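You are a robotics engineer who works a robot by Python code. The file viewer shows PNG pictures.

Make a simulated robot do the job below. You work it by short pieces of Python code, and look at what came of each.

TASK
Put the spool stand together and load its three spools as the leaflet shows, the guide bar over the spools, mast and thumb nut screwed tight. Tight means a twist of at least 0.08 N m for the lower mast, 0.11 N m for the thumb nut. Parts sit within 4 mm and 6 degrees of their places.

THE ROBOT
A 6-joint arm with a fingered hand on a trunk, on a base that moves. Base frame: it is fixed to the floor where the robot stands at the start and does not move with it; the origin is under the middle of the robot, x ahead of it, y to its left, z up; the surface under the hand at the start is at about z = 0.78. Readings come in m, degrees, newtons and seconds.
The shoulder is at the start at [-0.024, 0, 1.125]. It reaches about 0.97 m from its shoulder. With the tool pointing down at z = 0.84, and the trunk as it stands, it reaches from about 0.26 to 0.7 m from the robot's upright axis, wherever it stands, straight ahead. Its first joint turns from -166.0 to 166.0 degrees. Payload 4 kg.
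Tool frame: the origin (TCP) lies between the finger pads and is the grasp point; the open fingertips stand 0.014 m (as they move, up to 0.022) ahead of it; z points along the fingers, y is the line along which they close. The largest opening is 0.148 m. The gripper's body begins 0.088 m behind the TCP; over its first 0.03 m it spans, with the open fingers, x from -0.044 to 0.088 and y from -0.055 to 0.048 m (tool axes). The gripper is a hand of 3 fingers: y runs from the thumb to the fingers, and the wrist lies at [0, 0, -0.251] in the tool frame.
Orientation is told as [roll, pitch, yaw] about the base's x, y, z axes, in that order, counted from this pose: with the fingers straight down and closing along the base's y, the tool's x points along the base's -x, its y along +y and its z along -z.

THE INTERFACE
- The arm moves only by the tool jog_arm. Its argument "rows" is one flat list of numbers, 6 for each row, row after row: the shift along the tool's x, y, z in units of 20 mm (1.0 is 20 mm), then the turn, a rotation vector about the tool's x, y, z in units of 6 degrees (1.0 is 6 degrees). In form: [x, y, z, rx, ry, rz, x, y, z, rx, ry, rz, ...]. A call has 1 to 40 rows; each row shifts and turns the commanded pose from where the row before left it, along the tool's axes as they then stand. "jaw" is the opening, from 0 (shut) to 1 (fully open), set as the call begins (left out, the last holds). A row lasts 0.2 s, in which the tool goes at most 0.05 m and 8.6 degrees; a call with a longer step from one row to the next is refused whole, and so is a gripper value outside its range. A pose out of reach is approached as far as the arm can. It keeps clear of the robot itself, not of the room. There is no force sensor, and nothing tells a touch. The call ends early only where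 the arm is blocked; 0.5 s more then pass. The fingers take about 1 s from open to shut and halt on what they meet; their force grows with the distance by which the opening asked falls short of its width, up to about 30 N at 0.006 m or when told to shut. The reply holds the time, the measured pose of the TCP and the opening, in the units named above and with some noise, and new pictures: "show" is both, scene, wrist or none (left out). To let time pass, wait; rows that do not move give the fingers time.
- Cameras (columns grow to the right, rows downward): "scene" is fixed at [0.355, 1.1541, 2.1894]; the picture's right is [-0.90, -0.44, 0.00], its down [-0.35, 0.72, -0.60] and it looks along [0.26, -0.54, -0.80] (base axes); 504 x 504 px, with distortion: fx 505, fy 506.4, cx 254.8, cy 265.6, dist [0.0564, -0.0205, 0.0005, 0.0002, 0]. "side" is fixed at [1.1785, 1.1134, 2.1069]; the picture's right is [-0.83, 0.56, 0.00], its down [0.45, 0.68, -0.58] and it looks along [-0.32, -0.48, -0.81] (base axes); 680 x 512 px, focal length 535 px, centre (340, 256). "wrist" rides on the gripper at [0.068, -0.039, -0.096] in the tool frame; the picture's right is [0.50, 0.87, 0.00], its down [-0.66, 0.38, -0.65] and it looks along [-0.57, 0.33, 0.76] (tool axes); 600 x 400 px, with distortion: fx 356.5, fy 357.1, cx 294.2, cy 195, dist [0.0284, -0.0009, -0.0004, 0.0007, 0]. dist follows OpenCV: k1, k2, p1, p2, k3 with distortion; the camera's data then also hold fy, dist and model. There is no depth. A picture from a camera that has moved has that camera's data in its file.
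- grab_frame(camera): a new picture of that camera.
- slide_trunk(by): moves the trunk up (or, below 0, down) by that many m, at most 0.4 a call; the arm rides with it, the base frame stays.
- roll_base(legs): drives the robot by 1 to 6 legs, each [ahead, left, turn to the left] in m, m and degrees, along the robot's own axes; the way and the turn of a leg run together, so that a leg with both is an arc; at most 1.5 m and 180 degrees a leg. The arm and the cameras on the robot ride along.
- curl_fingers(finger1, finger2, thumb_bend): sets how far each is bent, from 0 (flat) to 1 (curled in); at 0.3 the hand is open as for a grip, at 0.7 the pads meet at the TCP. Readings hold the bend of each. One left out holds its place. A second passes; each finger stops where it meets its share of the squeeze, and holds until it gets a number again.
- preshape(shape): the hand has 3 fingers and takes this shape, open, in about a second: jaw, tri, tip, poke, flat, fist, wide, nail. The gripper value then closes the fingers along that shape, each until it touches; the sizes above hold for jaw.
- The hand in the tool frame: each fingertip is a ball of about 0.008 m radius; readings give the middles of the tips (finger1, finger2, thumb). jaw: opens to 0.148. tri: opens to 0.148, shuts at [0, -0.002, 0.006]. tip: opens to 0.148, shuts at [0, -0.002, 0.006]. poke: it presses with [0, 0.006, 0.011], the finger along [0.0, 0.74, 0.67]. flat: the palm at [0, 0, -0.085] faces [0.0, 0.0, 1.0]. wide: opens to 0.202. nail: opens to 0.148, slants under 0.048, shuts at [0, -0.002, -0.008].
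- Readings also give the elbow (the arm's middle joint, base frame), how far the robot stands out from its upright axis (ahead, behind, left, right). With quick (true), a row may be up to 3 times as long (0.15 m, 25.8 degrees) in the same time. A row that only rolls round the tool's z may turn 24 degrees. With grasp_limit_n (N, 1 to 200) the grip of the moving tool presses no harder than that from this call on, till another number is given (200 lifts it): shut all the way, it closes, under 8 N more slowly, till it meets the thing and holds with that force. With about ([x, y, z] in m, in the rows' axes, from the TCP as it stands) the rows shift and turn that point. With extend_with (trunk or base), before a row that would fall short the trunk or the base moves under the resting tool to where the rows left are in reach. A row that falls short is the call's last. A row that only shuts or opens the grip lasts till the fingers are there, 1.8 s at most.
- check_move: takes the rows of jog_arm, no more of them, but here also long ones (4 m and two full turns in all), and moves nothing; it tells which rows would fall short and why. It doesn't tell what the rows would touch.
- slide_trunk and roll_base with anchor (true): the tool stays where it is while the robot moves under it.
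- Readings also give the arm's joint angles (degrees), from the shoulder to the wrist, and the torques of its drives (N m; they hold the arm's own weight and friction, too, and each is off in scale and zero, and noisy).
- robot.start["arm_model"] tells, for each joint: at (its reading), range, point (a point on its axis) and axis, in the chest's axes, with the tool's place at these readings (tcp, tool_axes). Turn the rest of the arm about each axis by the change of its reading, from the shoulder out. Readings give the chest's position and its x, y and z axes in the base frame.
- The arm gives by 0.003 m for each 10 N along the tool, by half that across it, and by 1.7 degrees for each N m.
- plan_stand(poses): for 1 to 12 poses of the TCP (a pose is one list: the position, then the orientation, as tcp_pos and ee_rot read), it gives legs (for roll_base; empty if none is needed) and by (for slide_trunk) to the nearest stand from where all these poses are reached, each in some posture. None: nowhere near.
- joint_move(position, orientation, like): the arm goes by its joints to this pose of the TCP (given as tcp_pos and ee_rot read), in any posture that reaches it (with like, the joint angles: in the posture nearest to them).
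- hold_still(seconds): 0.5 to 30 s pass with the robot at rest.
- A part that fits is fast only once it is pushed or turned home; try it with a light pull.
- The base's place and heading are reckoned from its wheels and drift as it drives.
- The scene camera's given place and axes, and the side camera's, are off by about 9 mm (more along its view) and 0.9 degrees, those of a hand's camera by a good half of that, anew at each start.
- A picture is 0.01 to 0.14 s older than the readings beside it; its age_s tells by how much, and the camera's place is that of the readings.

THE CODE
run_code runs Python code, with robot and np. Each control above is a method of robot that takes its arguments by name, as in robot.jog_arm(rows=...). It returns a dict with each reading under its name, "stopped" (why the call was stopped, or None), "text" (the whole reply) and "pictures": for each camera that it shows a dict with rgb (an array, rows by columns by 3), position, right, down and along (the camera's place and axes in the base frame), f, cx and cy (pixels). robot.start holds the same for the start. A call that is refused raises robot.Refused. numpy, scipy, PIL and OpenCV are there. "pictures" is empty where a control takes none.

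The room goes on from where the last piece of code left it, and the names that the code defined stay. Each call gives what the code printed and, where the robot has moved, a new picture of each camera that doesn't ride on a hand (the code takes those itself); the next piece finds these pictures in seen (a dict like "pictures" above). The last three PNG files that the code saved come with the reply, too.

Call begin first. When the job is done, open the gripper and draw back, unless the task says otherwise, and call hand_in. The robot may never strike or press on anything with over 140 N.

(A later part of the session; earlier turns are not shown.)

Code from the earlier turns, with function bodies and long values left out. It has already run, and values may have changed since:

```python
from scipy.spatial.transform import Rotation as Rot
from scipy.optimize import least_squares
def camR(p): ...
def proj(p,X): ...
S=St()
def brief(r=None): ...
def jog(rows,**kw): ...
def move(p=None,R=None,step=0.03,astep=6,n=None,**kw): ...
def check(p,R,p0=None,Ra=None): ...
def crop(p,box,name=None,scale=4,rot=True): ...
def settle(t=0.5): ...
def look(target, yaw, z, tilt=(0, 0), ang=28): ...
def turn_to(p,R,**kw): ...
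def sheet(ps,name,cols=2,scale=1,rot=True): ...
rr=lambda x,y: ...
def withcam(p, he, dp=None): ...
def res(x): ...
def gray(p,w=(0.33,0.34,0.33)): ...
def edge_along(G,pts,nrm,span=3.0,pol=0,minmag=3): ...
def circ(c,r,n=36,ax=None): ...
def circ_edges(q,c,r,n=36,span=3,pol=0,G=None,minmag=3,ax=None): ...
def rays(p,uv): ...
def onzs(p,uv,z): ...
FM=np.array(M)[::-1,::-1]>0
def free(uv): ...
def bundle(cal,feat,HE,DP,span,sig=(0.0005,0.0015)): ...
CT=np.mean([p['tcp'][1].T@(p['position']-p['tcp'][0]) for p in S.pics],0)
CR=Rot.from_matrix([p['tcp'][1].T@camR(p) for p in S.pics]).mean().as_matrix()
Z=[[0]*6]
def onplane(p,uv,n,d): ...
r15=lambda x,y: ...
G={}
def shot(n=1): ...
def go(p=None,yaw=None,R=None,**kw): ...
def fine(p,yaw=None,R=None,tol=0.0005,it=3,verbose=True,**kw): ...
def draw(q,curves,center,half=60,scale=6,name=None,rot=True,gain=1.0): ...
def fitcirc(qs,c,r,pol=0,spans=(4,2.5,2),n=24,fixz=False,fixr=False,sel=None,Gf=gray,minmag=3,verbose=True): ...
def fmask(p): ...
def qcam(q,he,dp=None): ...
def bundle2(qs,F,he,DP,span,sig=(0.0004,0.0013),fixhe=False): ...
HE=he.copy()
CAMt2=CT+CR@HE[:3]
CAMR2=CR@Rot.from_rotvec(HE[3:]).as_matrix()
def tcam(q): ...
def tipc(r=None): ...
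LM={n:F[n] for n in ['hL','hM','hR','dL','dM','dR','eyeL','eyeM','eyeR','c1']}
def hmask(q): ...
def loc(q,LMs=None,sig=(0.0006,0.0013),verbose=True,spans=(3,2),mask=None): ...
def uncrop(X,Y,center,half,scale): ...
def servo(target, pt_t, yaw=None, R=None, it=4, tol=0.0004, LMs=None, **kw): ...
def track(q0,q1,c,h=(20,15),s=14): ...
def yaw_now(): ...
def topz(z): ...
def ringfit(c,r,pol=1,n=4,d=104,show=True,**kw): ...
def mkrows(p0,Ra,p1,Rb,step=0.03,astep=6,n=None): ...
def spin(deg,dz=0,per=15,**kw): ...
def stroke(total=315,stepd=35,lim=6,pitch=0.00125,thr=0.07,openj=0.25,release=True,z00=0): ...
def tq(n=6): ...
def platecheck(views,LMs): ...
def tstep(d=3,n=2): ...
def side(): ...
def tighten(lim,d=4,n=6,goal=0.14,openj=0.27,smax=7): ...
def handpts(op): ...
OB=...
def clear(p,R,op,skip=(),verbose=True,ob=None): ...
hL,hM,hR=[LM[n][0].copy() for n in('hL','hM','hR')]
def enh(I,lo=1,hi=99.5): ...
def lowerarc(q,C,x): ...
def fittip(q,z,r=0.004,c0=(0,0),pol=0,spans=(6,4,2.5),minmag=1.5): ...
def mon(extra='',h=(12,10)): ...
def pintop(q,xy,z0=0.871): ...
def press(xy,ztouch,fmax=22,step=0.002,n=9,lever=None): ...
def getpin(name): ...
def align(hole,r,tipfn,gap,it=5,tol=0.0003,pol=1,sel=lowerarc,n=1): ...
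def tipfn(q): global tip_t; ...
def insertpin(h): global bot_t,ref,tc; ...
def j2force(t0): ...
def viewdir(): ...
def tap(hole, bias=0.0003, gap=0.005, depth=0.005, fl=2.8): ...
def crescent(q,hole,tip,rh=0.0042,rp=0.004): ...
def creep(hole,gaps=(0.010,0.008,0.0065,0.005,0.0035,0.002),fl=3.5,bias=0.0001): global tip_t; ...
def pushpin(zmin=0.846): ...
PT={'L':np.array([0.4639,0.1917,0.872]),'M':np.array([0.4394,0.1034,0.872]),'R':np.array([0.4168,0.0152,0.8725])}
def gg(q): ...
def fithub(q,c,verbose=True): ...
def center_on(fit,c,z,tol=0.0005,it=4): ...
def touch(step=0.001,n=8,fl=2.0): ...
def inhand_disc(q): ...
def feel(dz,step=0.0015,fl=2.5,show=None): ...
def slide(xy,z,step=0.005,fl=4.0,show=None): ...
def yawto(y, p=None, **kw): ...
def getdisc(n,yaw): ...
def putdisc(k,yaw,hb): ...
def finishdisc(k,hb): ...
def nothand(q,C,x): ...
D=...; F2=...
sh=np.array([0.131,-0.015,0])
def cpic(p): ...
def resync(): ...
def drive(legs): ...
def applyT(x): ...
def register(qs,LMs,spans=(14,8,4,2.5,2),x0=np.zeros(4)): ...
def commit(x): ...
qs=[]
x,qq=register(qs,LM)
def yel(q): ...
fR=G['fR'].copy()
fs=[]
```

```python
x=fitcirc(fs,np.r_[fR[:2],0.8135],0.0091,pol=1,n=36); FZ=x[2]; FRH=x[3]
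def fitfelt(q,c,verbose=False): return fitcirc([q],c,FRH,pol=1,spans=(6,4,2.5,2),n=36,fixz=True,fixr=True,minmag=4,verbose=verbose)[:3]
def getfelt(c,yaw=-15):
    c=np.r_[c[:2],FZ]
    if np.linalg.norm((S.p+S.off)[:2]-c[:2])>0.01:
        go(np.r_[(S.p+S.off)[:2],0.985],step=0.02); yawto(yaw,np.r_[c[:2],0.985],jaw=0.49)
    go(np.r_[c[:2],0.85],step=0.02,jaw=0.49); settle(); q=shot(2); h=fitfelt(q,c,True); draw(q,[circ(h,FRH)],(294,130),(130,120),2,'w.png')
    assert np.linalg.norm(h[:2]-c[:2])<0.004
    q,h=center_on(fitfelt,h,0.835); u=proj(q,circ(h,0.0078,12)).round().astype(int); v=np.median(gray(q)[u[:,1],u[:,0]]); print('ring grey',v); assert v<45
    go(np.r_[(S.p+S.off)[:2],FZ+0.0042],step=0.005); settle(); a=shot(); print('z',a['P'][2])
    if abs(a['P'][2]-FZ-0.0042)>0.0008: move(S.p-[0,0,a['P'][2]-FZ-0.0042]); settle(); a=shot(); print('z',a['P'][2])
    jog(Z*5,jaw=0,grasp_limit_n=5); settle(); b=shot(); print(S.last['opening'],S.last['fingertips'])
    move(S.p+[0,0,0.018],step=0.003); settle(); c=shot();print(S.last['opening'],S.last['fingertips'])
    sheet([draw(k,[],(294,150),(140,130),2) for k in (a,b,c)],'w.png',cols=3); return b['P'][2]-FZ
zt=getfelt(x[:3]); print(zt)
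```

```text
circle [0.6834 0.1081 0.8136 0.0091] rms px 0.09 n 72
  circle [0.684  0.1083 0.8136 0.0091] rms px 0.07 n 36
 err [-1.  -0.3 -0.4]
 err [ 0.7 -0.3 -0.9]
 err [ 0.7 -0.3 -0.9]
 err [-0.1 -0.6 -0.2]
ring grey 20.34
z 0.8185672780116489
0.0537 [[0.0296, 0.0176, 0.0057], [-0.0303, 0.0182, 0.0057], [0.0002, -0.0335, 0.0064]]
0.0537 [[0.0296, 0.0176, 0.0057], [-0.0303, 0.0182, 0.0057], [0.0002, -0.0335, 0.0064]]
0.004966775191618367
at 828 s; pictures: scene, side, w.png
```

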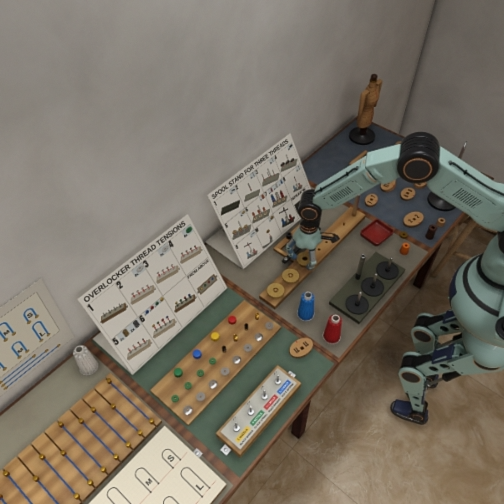

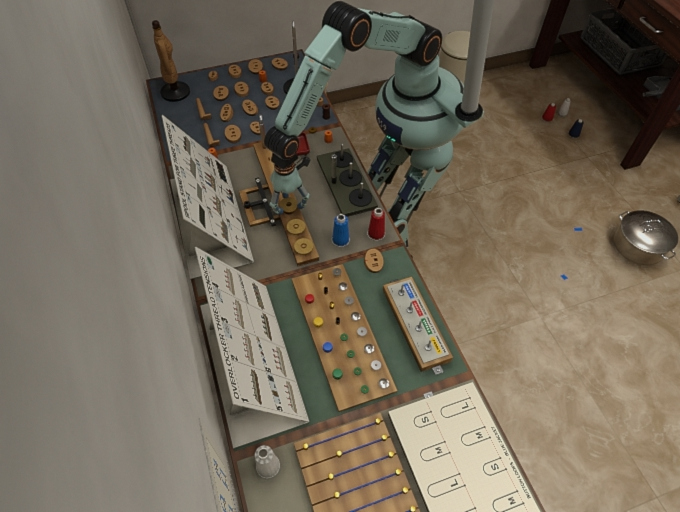

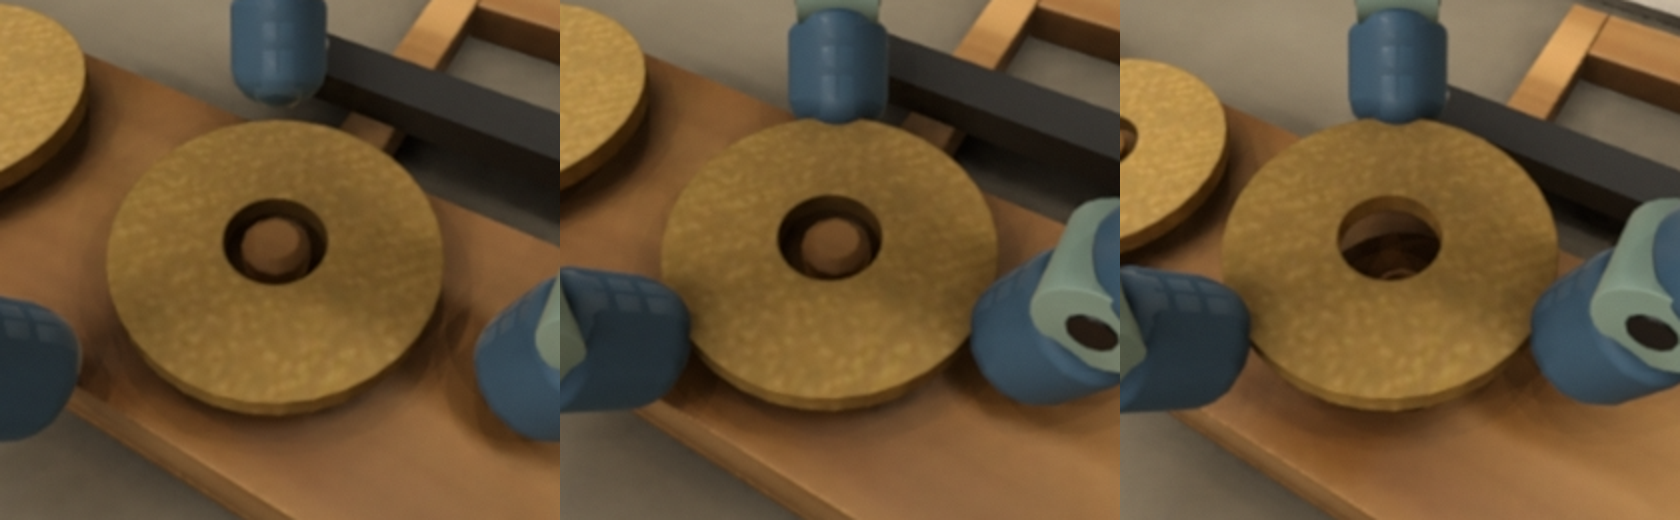

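```python
HB={'L':LM['DL'][0][:2].copy(),'M':LM['DM'][0][:2].copy(),'R':LM['DR'][0][:2].copy()}
def j2force(t0): 
    c=S.TR@np.array(S.last['chest position'])+S.Tt; return (S.last['joint torques'][1]-t0)/(np.linalg.norm(S.p[:2]-c[:2])-0.03)
def feltover(k,yaw,zt):
    global ft
    go(np.r_[(S.p+S.off)[:2],0.975],step=0.02); yawto(yaw,np.r_[PT[k][:2],0.975]); clear(np.r_[HB[k],0.819],yaw,0.066,['pin'+k])
    settle(); q=shot(2); ft=fitcirc([tcam(q)],np.r_[tipc()[0],zt],FRH,pol=1,spans=(5,3,2),n=36,fixz=True,fixr=True)[:3]
    q=servo(PT[k]+[0,0,0.010],ft,step=0.015,tol=0.001,it=2); ims=[q]
    assert slide((S.p+S.off)[:2]+HB[k]-PT[k][:2],0.834,step=0.008)
    q=servo(np.r_[HB[k],0.8235],ft,step=0.005,tol=0.0004,it=4); ims.append(q)
    sheet([draw(j,[circ(np.r_[HB[k],0.815],0.008),j['P']+circ(ft,FRH)@j['R'].T],(294,150),(80,70),4,gain=1.8) for j in ims],'w.png')
feltover('R',-60,zt)
```

```text
clear mm {'pinM': 22}
  circle [-0.0006  0.0018  0.005   0.0091] rms px 0.42 n 21
  loc ['eyeM', 'eyeR'] [ 0.01 -0.71  0.17] [-0.01 -0.01 -0.05] rms 0.3
 err mm [-0.12  0.43  2.21]
  loc ['eyeM', 'eyeR'] [-0.38 -0.58 -0.58] [-0.    0.06 -0.04] rms 0.29
 err mm [ 0.05 -1.32  0.28]
 slide [(0.8803, -0.6, -0.1, -0.1), (0.8568, -4.0, 0.0, -0.1), (0.8345, -6.4, 0.5, -0.1)]
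  no landmarks
 err mm [-0.53  1.37 -0.22]
  no landmarks
 err mm [-0.32  0.21  0.58]
at 843 s; pictures: scene, side, w.png
```

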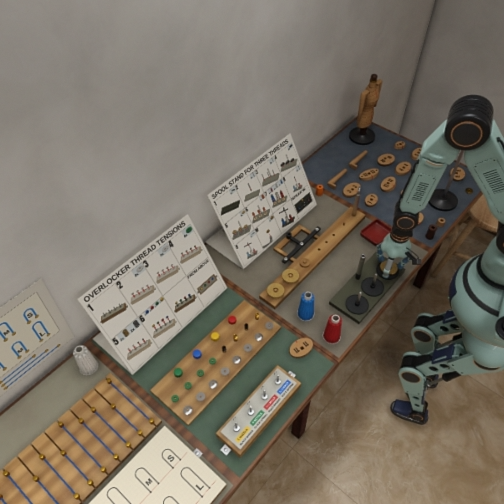

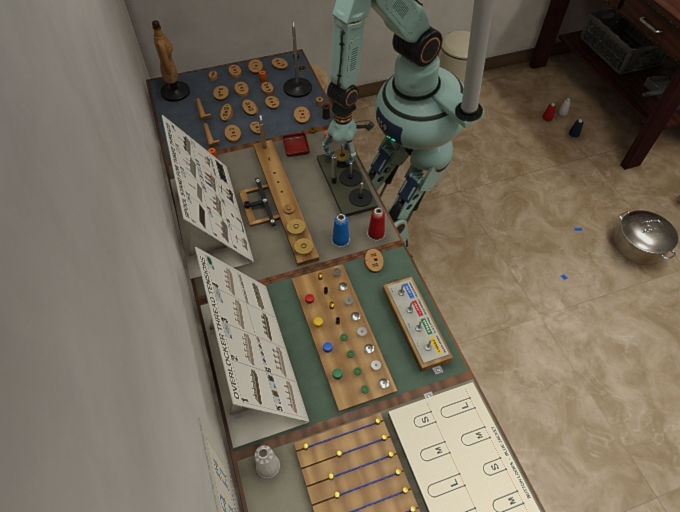

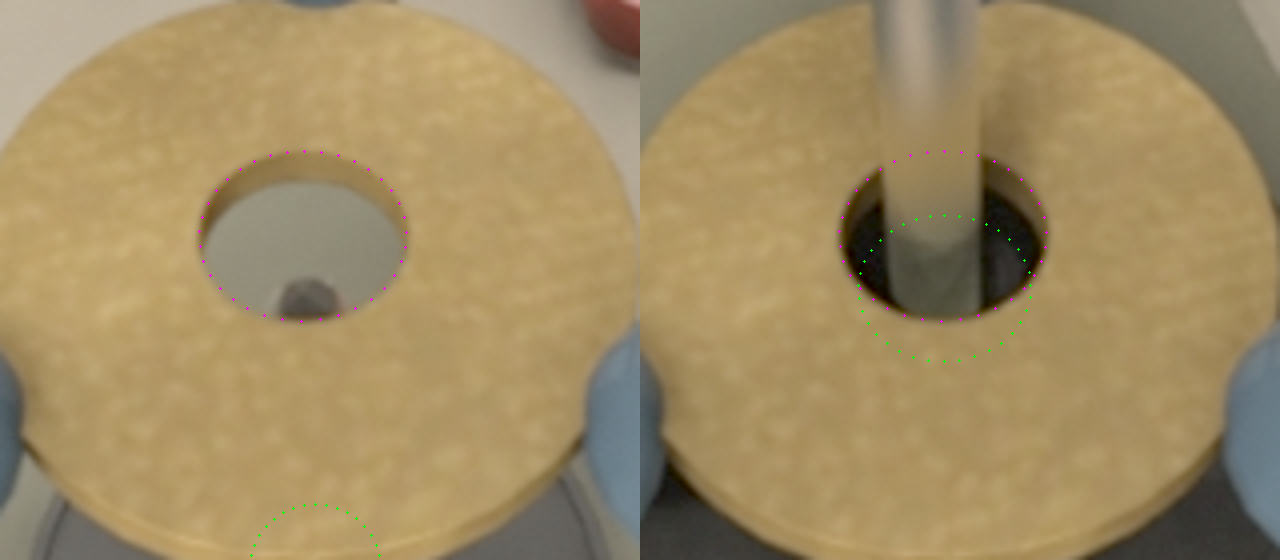

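```python
def feltdown(k):
    sh=[]; feel(0.0135,step=0.0015,fl=3.0,show=sh); a=sh[-1]; print('z',a['P'][2])
    if a['P'][2]>0.8225: 
        draw(a,[],(294,150),(140,130),3,'w2.png',gain=1.6); return False
    move(S.p+[0,0,0.001]); jog(Z*3,jaw=0.46); settle(); b=shot(); move(S.p+[0,0,0.03],step=0.008); go(np.r_[HB[k],0.90],step=0.02); settle(); c=shot(2)
    x=fitcirc([c],np.r_[HB[k],0.81],0.029,pol=-1,spans=(6,3,2),n=48,fixr=True,sel=nothand)
    sheet([draw(j,[circ(np.r_[HB[k],0.81],0.029,60)],(294,130),(130,130),2,gain=1.5) for j in (a,b,c)],'w2.png',cols=3); return True
print(feltdown('R'))
```

```text
feel [(0.8281, 0.2), (0.825, -0.1), (0.8239, -0.5), (0.824, -1.0), (0.823, -0.7), (0.8211, -1.5), (0.8177, -2.5), (0.8182, -2.4), (0.8177, 1.6)]
z 0.8175116740974865
  circle [0.414  0.0153 0.8087 0.029 ] rms px 0.18 n 42
True
at 853 s; pictures: scene, side, w2.png
```

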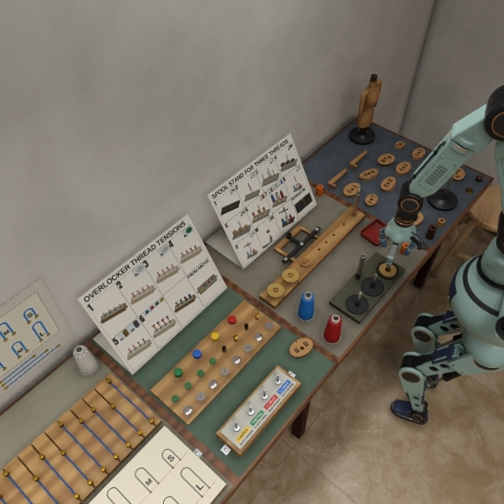

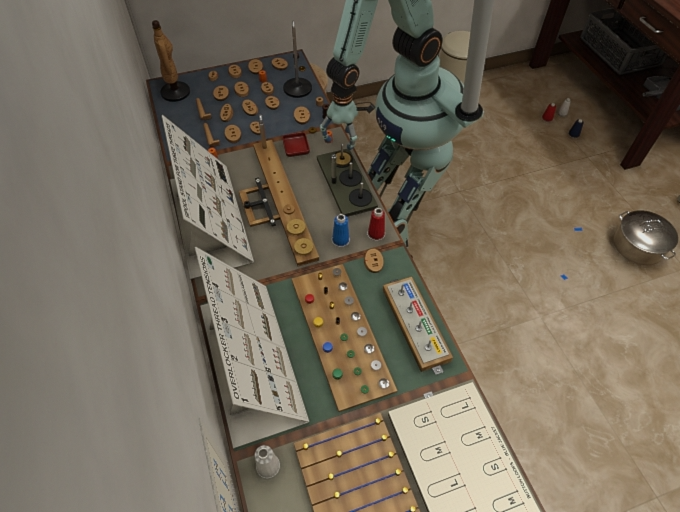

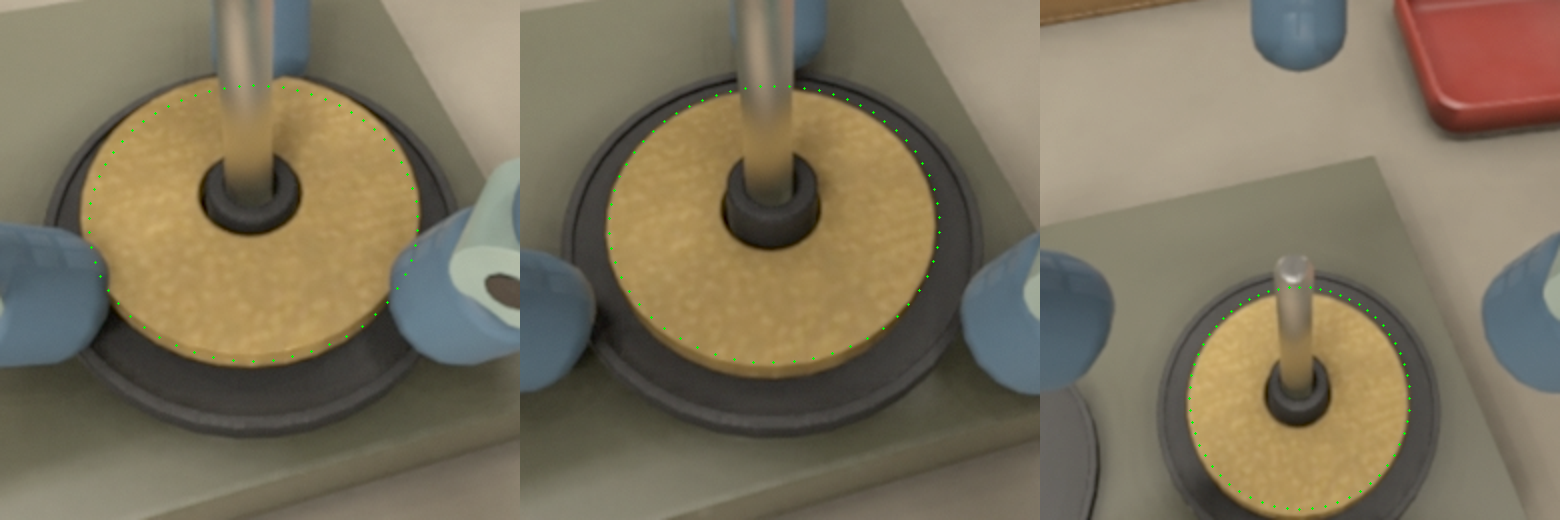

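```python
zt=getfelt(G['fM']); assert 0.05<S.last['opening']<0.058
feltover('M',-5,zt)
print(feltdown('M'))
```

```text
circle [0.7036 0.1859 0.8136 0.0091] rms px 0.08 n 36
 err [-0.2 -1.9 -0.9]
 err [ 0.6 -0.4 -0.5]
 err [ 0.3  0.6 -0.8]
 err [ 0.3  0.6 -0.9]
ring grey 23.0
z 0.8185253086387237
0.0529 [[0.0301, 0.0177, 0.0055], [-0.0319, 0.0177, 0.0063], [0.0005, -0.0329, 0.0061]]
0.0532 [[0.0301, 0.0177, 0.0055], [-0.0319, 0.0177, 0.0063], [0.0005, -0.0329, 0.0061]]
  clear mm {'mast': 5, 'pinR': 18}
  circle [-0.0009  0.0024  0.0049  0.0091] rms px 0.44 n 22
  loc ['eyeL', 'mast'] [-0.28 -0.51 -0.1 ] [-0.01  0.06 -0.02] rms 0.3
 err mm [-0.81 -1.61  1.1 ]
  loc ['eyeL', 'mast'] [-0.22  0.13 -0.71] [0.01 0.07 0.02] rms 0.9
 err mm [0.45 0.27 1.17]
 slide [(0.8781, 0.1, 0.4, -0.1), (0.8583, -3.9, -0.1, 0.0), (0.8362, -2.4, -0.1, 0.1)]
  loc ['DL'] [ 1.23  0.33 -0.5 ] [-0.06  0.03 -0.01] rms 0.57
 err mm [ 0.23  1.91 -0.24]
  loc ['DL'] [ 0.44  1.57 -1.13] [-0.08  0.04 -0.01] rms 0.56
 err mm [0.55 0.85 0.04]
  loc ['DL'] [ 0.19  0.59 -0.42] [-0.05  0.03 -0.  ] rms 0.58
 err mm [1.36 0.18 0.48]
  loc ['DL'] [ 0.39  0.88 -0.97] [-0.07  0.04 -0.  ] rms 0.55
 err mm [-0.4  -0.7   0.36]
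 feel [(0.8287, -0.1), (0.8266, -0.3), (0.823, -0.8), (0.8243, 1.0), (0.822, 3.1)]
z 0.8225032353143431
False
at 889 s; pictures: scene, side, w.png, w2.png
```

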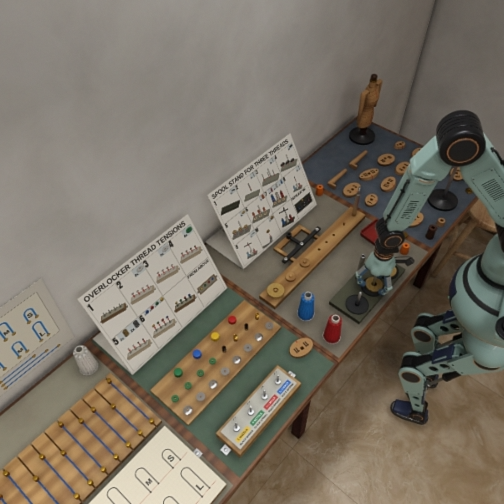

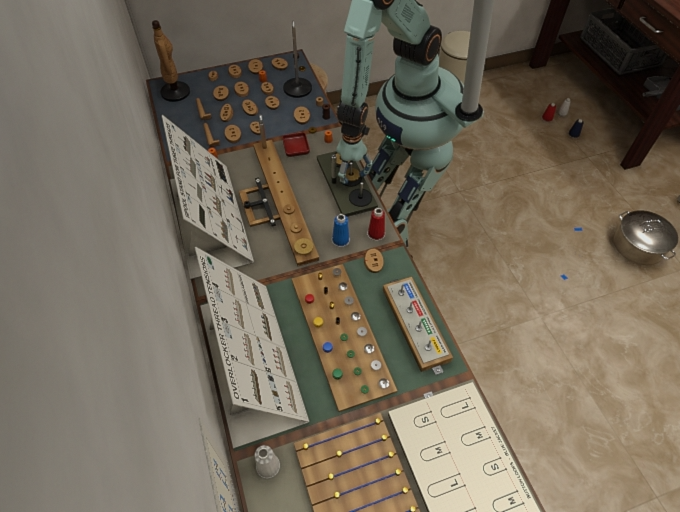

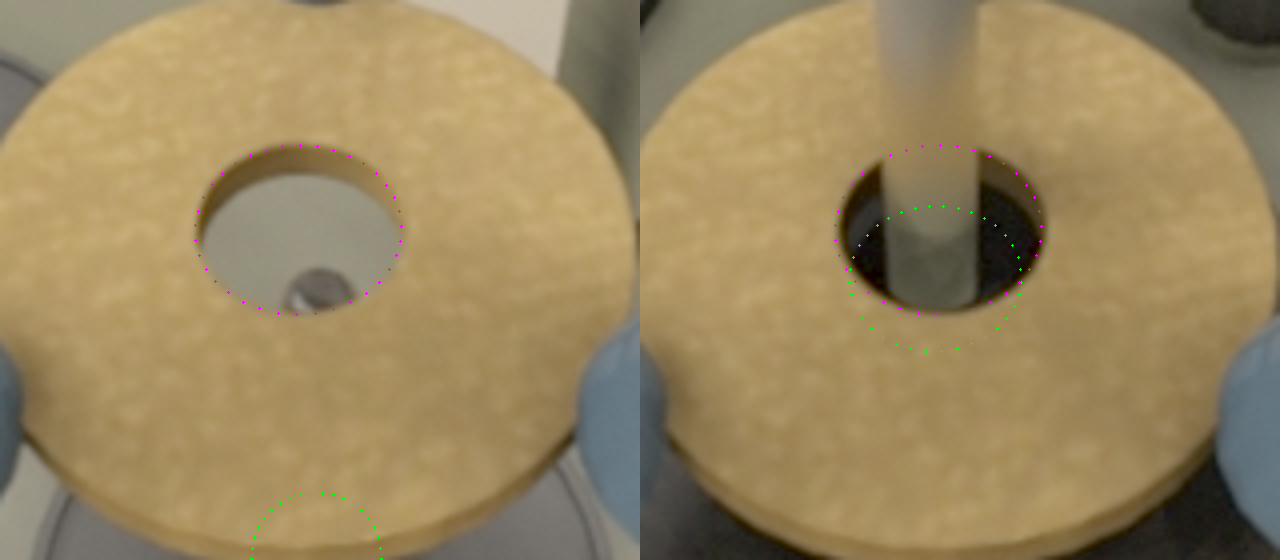

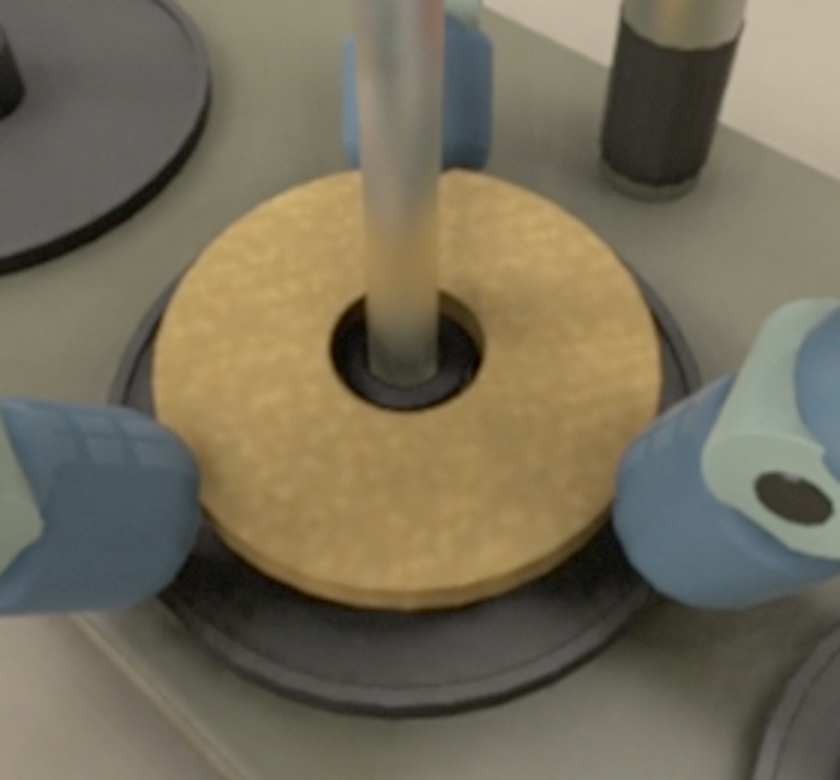

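```python
v=viewdir(); left=np.array([-v[1],v[0],0])
move(S.p+[0,0,0.003]); move(S.p+0.0010*v+0.0006*left)
def feltdown(k,dz=0.0135):
    sh=[]; feel(dz,step=0.0015,fl=3.0,show=sh); a=sh[-1]; print('z',a['P'][2])
    if a['P'][2]>0.821: 
        draw(a,[],(294,150),(140,130),3,'w2.png',gain=1.6); return False
    move(S.p+[0,0,0.001]); jog(Z*3,jaw=0.45); settle(); b=shot(); move(S.p+[0,0,0.03],step=0.008); go(np.r_[HB[k],0.90],step=0.02); settle(); c=shot(2)
    x=fitcirc([c],np.r_[HB[k],0.81],0.029,pol=-1,spans=(6,3,2),n=48,fixr=True,sel=nothand)
    sheet([draw(j,[circ(np.r_[HB[k],0.81],0.029,60)],(294,130),(130,130),2,gain=1.5) for j in (a,b,c)],'w2.png',cols=3); return True
print(feltdown('M',0.0075))
```

```text
feel [(0.8252, -0.4), (0.8238, 2.7), (0.8233, 7.6)]
z 0.822755026652729
False
at 892 s; pictures: scene, side, w2.png
```

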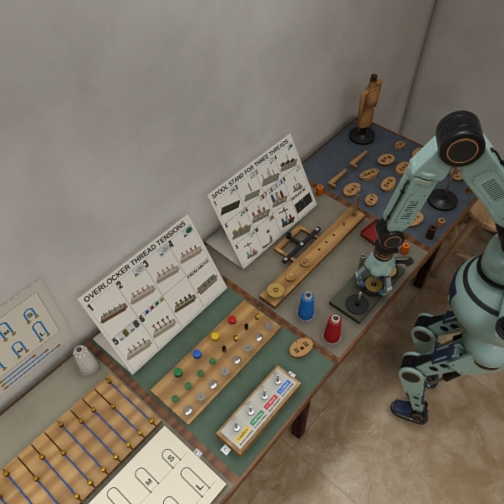

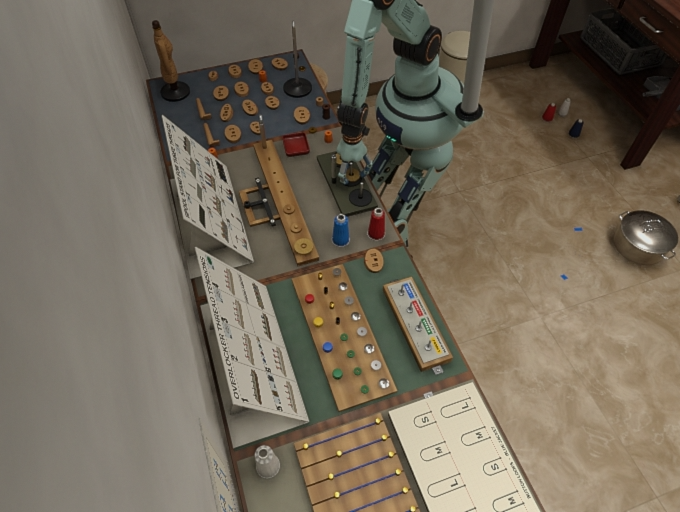

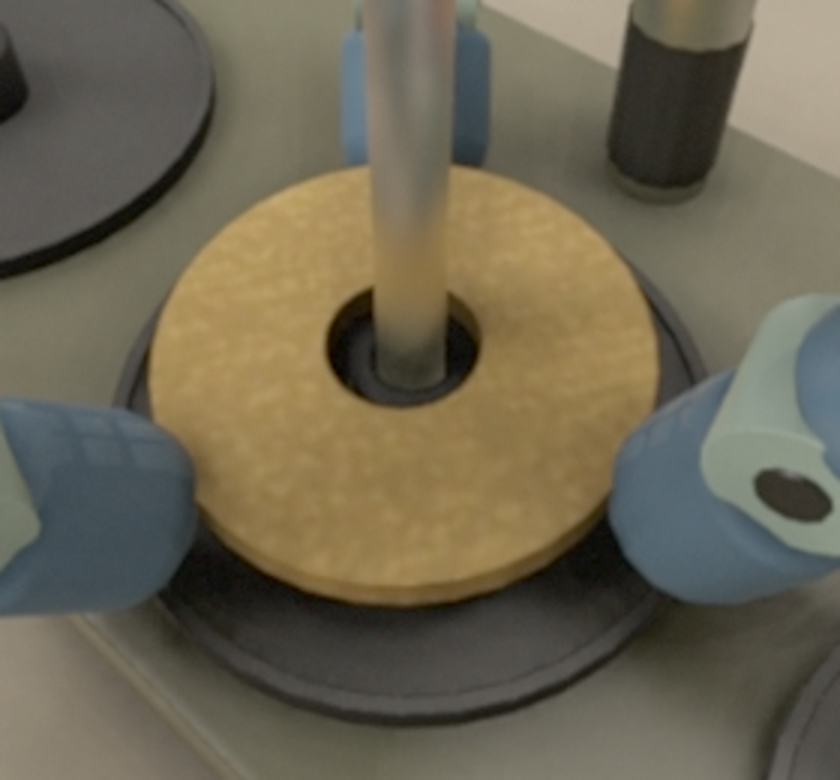

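```python
settle(); t1=np.array(S.last['joint torques']); q1=shot(2); print(S.last['fingertips'])
move(S.p+[0,0,0.005]); move(S.p-[0,0,0.001]); settle(); t2=np.array(S.last['joint torques']); q2=shot(2); print(t1-t2,S.last['fingertips'],q1['P'],q2['P'],S.last['joint angles'])
sheet([draw(j,[],(294,140),(45,40),8,gain=2.5) for j in (q1,q2)],'w.png'); crop(q1,(0,0,600,400),'w2.png',2)
```

```text
[[0.0302, 0.0178, 0.0046], [-0.031, 0.0178, 0.0059], [0.0005, -0.0329, 0.0061]]
[ 0.07  2.16 -0.01  0.5  -0.05 -0.03  0.02] [[0.0297, 0.0182, 0.0057], [-0.0309, 0.0192, 0.0051], [0.0, -0.0316, 0.0058]] [0.4376 0.101  0.8227] [0.4362 0.1002 0.8251] [-19.0, 28.1, 0.0, 134.5, -12.3, 10.8, -53.8]
at 894 s; pictures: scene, side, w.png, w2.png
```

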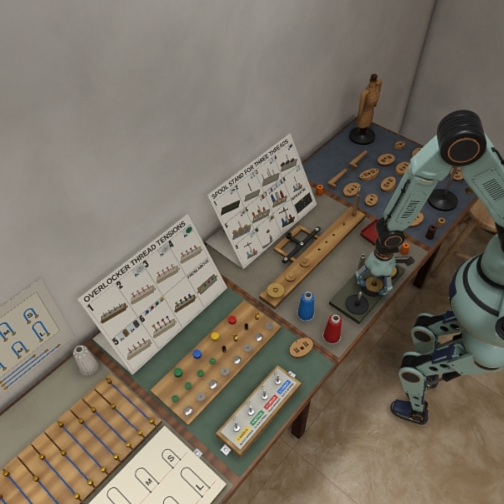

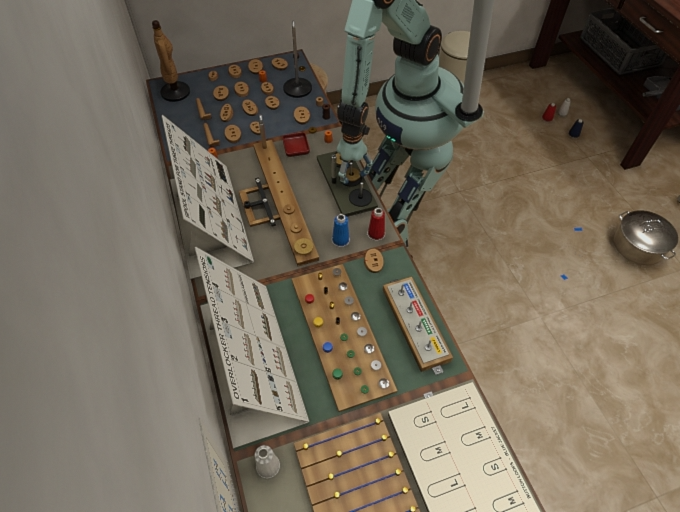

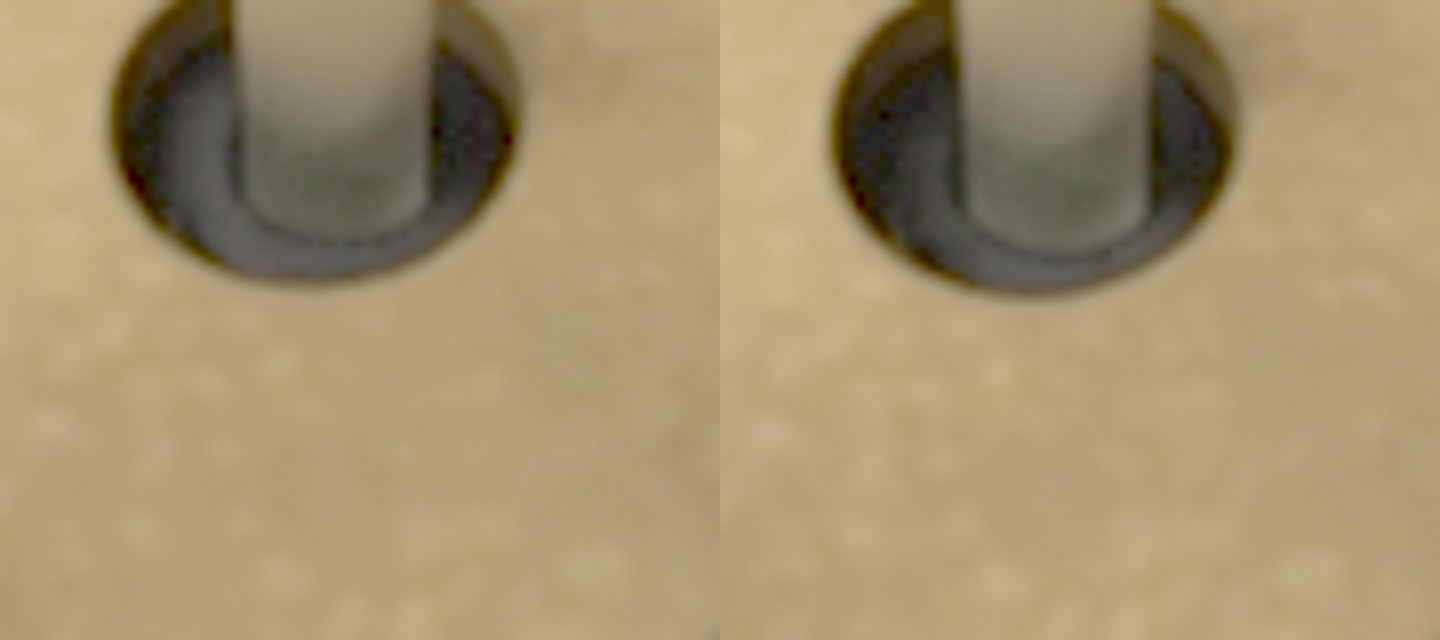

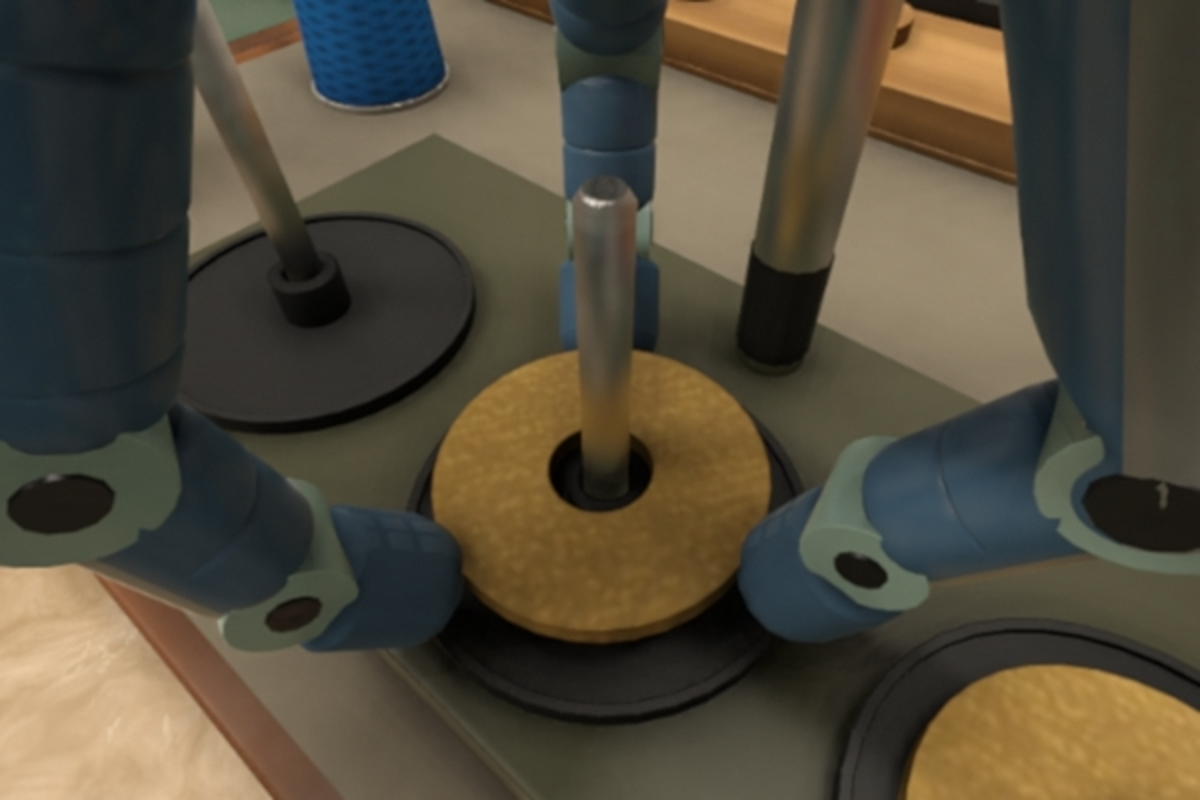

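```python
def circle(r,dz=0,n=8):
    c=S.p.copy(); rows=[]; p=S.p.copy()
    pts=[c+[r*np.cos(a),r*np.sin(a),-dz*i/n] for i,a in enumerate(np.arange(n+1)*2*np.pi/n)]+[c-[0,0,dz]]
    for t in pts:
        d=np.round(S.R.T@(t-p)/0.02,2); rows.append(list(d)+[0,0,0]); p=p+S.R@d*0.02
    return jog(rows)
tgt=q1['P']+0.0013*v-0.00085*left; print(tgt)
move(S.p+np.r_[(tgt-q2['P'])[:2],0.001]); settle(); q=shot(2); print(q['P'])
draw(q,[],(294,160),(45,40),8,'w.png',gain=2.5)
print(feltdown('M',0.009))
```

```text
[0.4392 0.1008 0.8227]
[0.4399 0.1007 0.8252]
 feel [(0.8235, 0.4), (0.8233, -0.6), (0.8201, -0.5), (0.8204, -0.2), (0.8182, -0.2), (0.8177, 4.6)]
z 0.817284489313989
  circle [0.441  0.1022 0.8089 0.029 ] rms px 0.07 n 46
True
at 903 s; pictures: scene, side, w.png, w2.png
```

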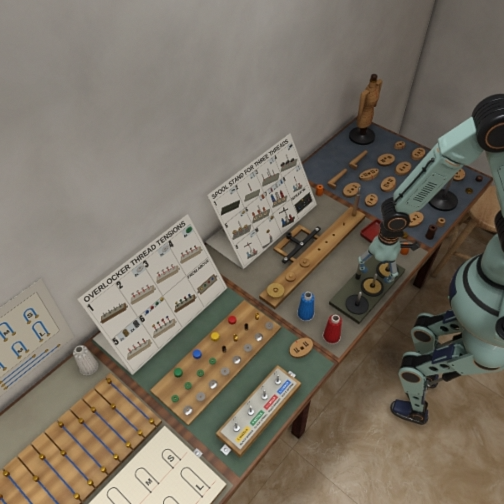

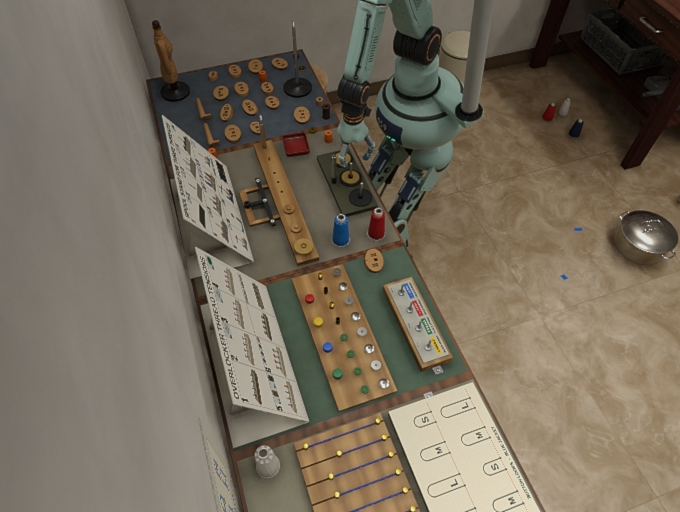

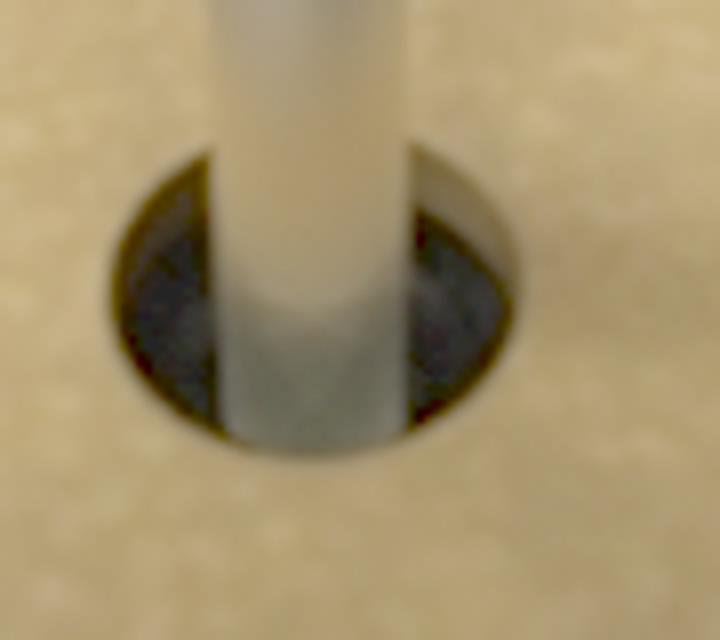

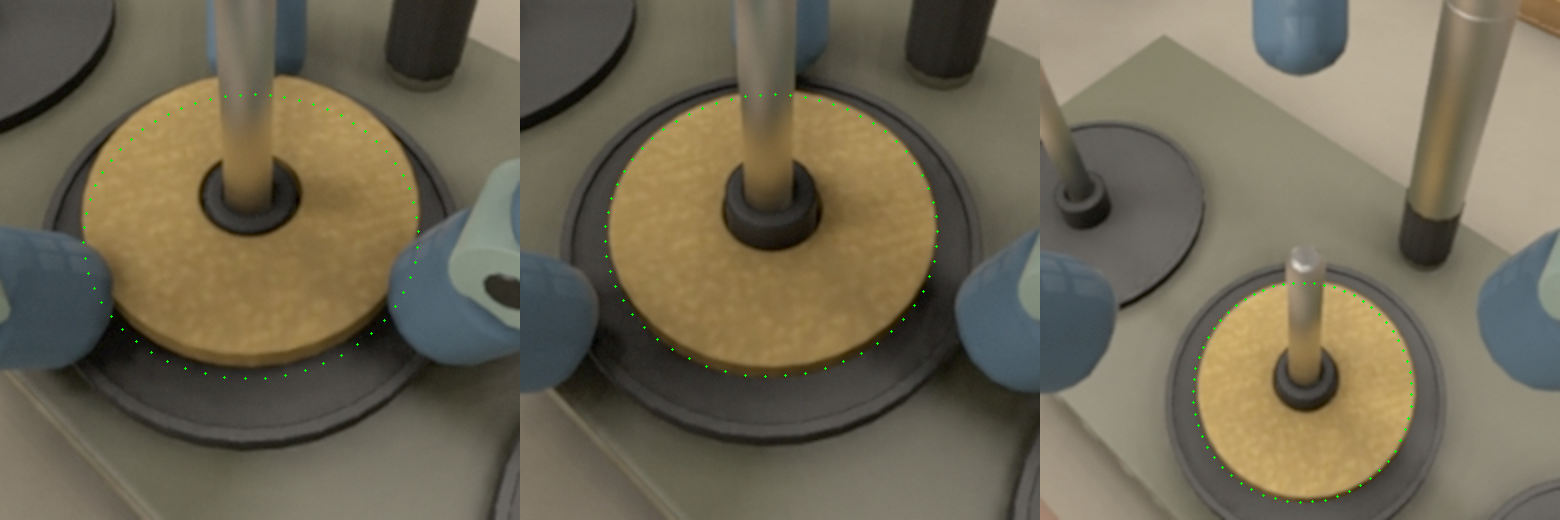

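```python
clear(np.r_[G['fL'][:2],0.818],-15,0.073)
zt=getfelt(G['fL']); assert 0.05<S.last['opening']<0.058
feltover('L',-75,zt)
print(feltdown('L'))
```

```text
clear mm {'blue': 26}
  circle [0.7249 0.2631 0.8136 0.0091] rms px 0.08 n 36
 err [ 1.1 -3.  -0.7]
 err [ 0.2 -0.1 -1.5]
ring grey 24.494999999999997
z 0.8182369437226426
0.0537 [[0.03, 0.0177, 0.0057], [-0.0309, 0.0181, 0.006], [0.0005, -0.0341, 0.0052]]
0.0537 [[0.03, 0.0177, 0.0057], [-0.0309, 0.0181, 0.006], [0.0005, -0.0341, 0.0052]]
  clear mm {}
  circle [-0.0006  0.001   0.0046  0.0091] rms px 0.38 n 21
  loc ['eyeL', 'eyeM', 'mast'] [-0.33 -0.12  0.28] [-0.03 -0.02 -0.01] rms 0.46
 err mm [-2.    1.37  1.38]
  loc ['eyeL', 'eyeM', 'mast'] [-0.29 -0.02 -0.62] [-0.01  0.04 -0.03] rms 0.42
 err mm [-0.37  0.16  0.36]
 slide [(0.8783, -2.2, -0.1, -0.1), (0.8565, -0.7, 0.1, -0.1), (0.8343, -3.9, 0.0, -0.1)]
  loc ['eyeL'] [-0.11  0.2  -0.69] [0.01 0.04 0.01] rms 0.33
 err mm [-0.21 -0.76  0.47]
  loc ['eyeL'] [-0.3  -0.29 -0.66] [ 0.01  0.04 -0.03] rms 0.34
 err mm [-0.14  0.2  -0.35]
 feel [(0.8274, -1.5), (0.8244, -0.5), (0.825, 0.0), (0.823, 0.1), (0.8208, -0.3), (0.8206, -0.1), (0.8177, -1.7), (0.8174, 0.4), (0.8172, 7.5)]
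z 0.8172224099166918
  circle [0.463  0.1921 0.8089 0.029 ] rms px 0.11 n 46
True
at 943 s; pictures: scene, side, w.png, w2.png
```

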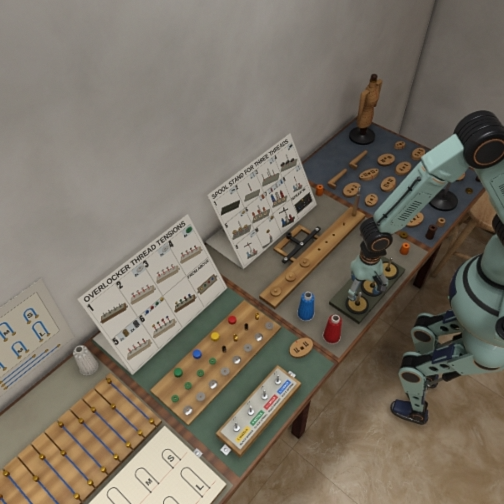

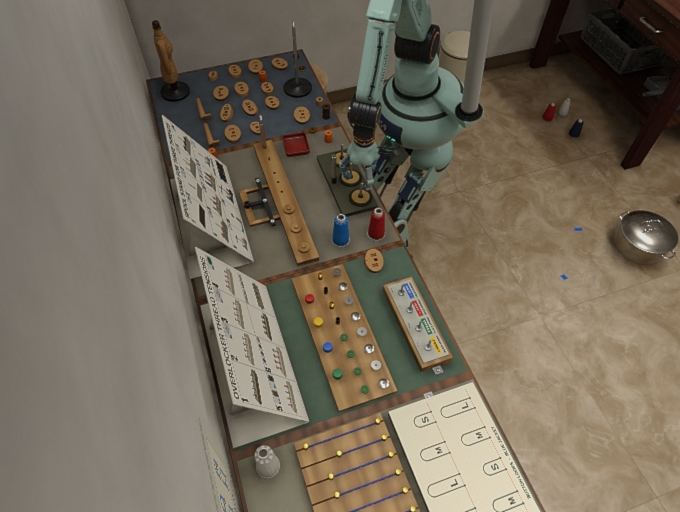

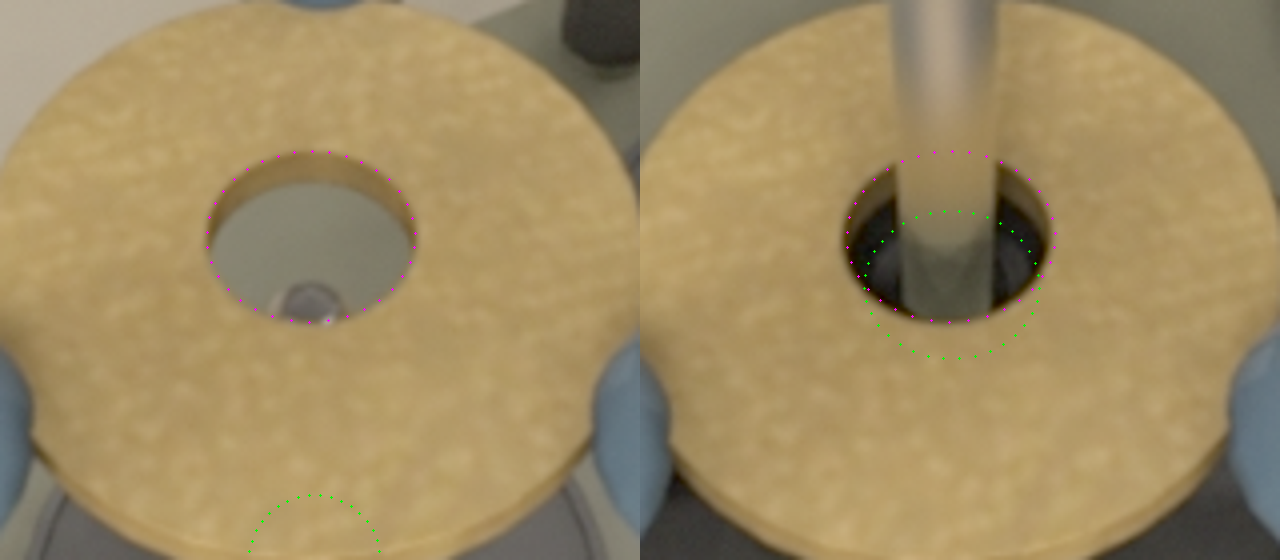

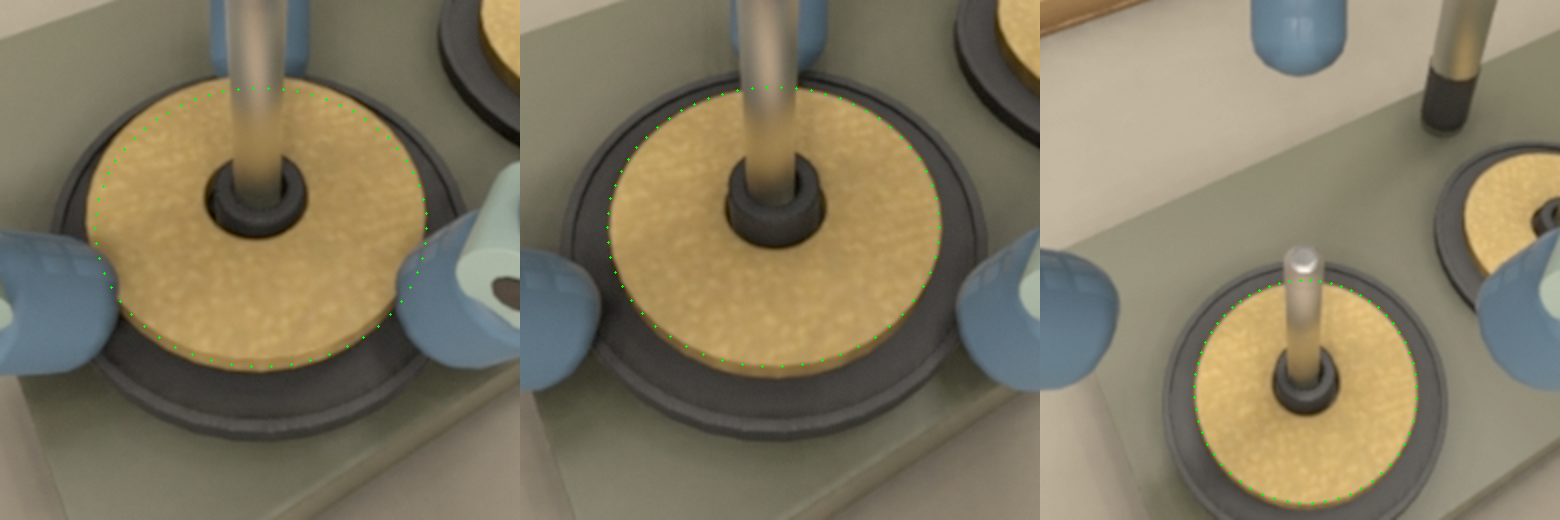

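```python
for k,c in zip(('FL','FM','FR'),((0.463,0.1921),(0.4402,0.1023),(0.4143,0.0150))): pass
c1=LM.pop('c1')[0]; OB.pop('c1')
go(np.r_[(S.p+S.off)[:2],0.98],step=0.02); yawto(-45,np.r_[c1[:2],0.98],jaw=0.32); go(np.r_[c1[:2],0.855],step=0.02); settle(); cs=[shot(2)]; brief()
yawto(-150); settle(); cs.append(shot(2)); yawto(-45)
x=fitcirc(cs,c1,0.0045,pol=1,n=32)
sheet([draw(k,[circ(x[:3],x[3]),circ(x[:3],0.0125),circ(np.r_[x[:2],0.7805],0.016)],(294,80),(60,60),6) for k in cs],'w.png')
```

```text
t 949.3 p [0.3892, -0.1108, 0.854] e [0.1, 0.2, -45.4] op 0.047 q [19.4, 20.0, 0.0, 144.3, 16.7, 9.1, -80.3] stop None
  circle [ 0.3881 -0.111   0.8167  0.0044] rms px 0.37 n 64
at 956 s; pictures: scene, side, w.png
```

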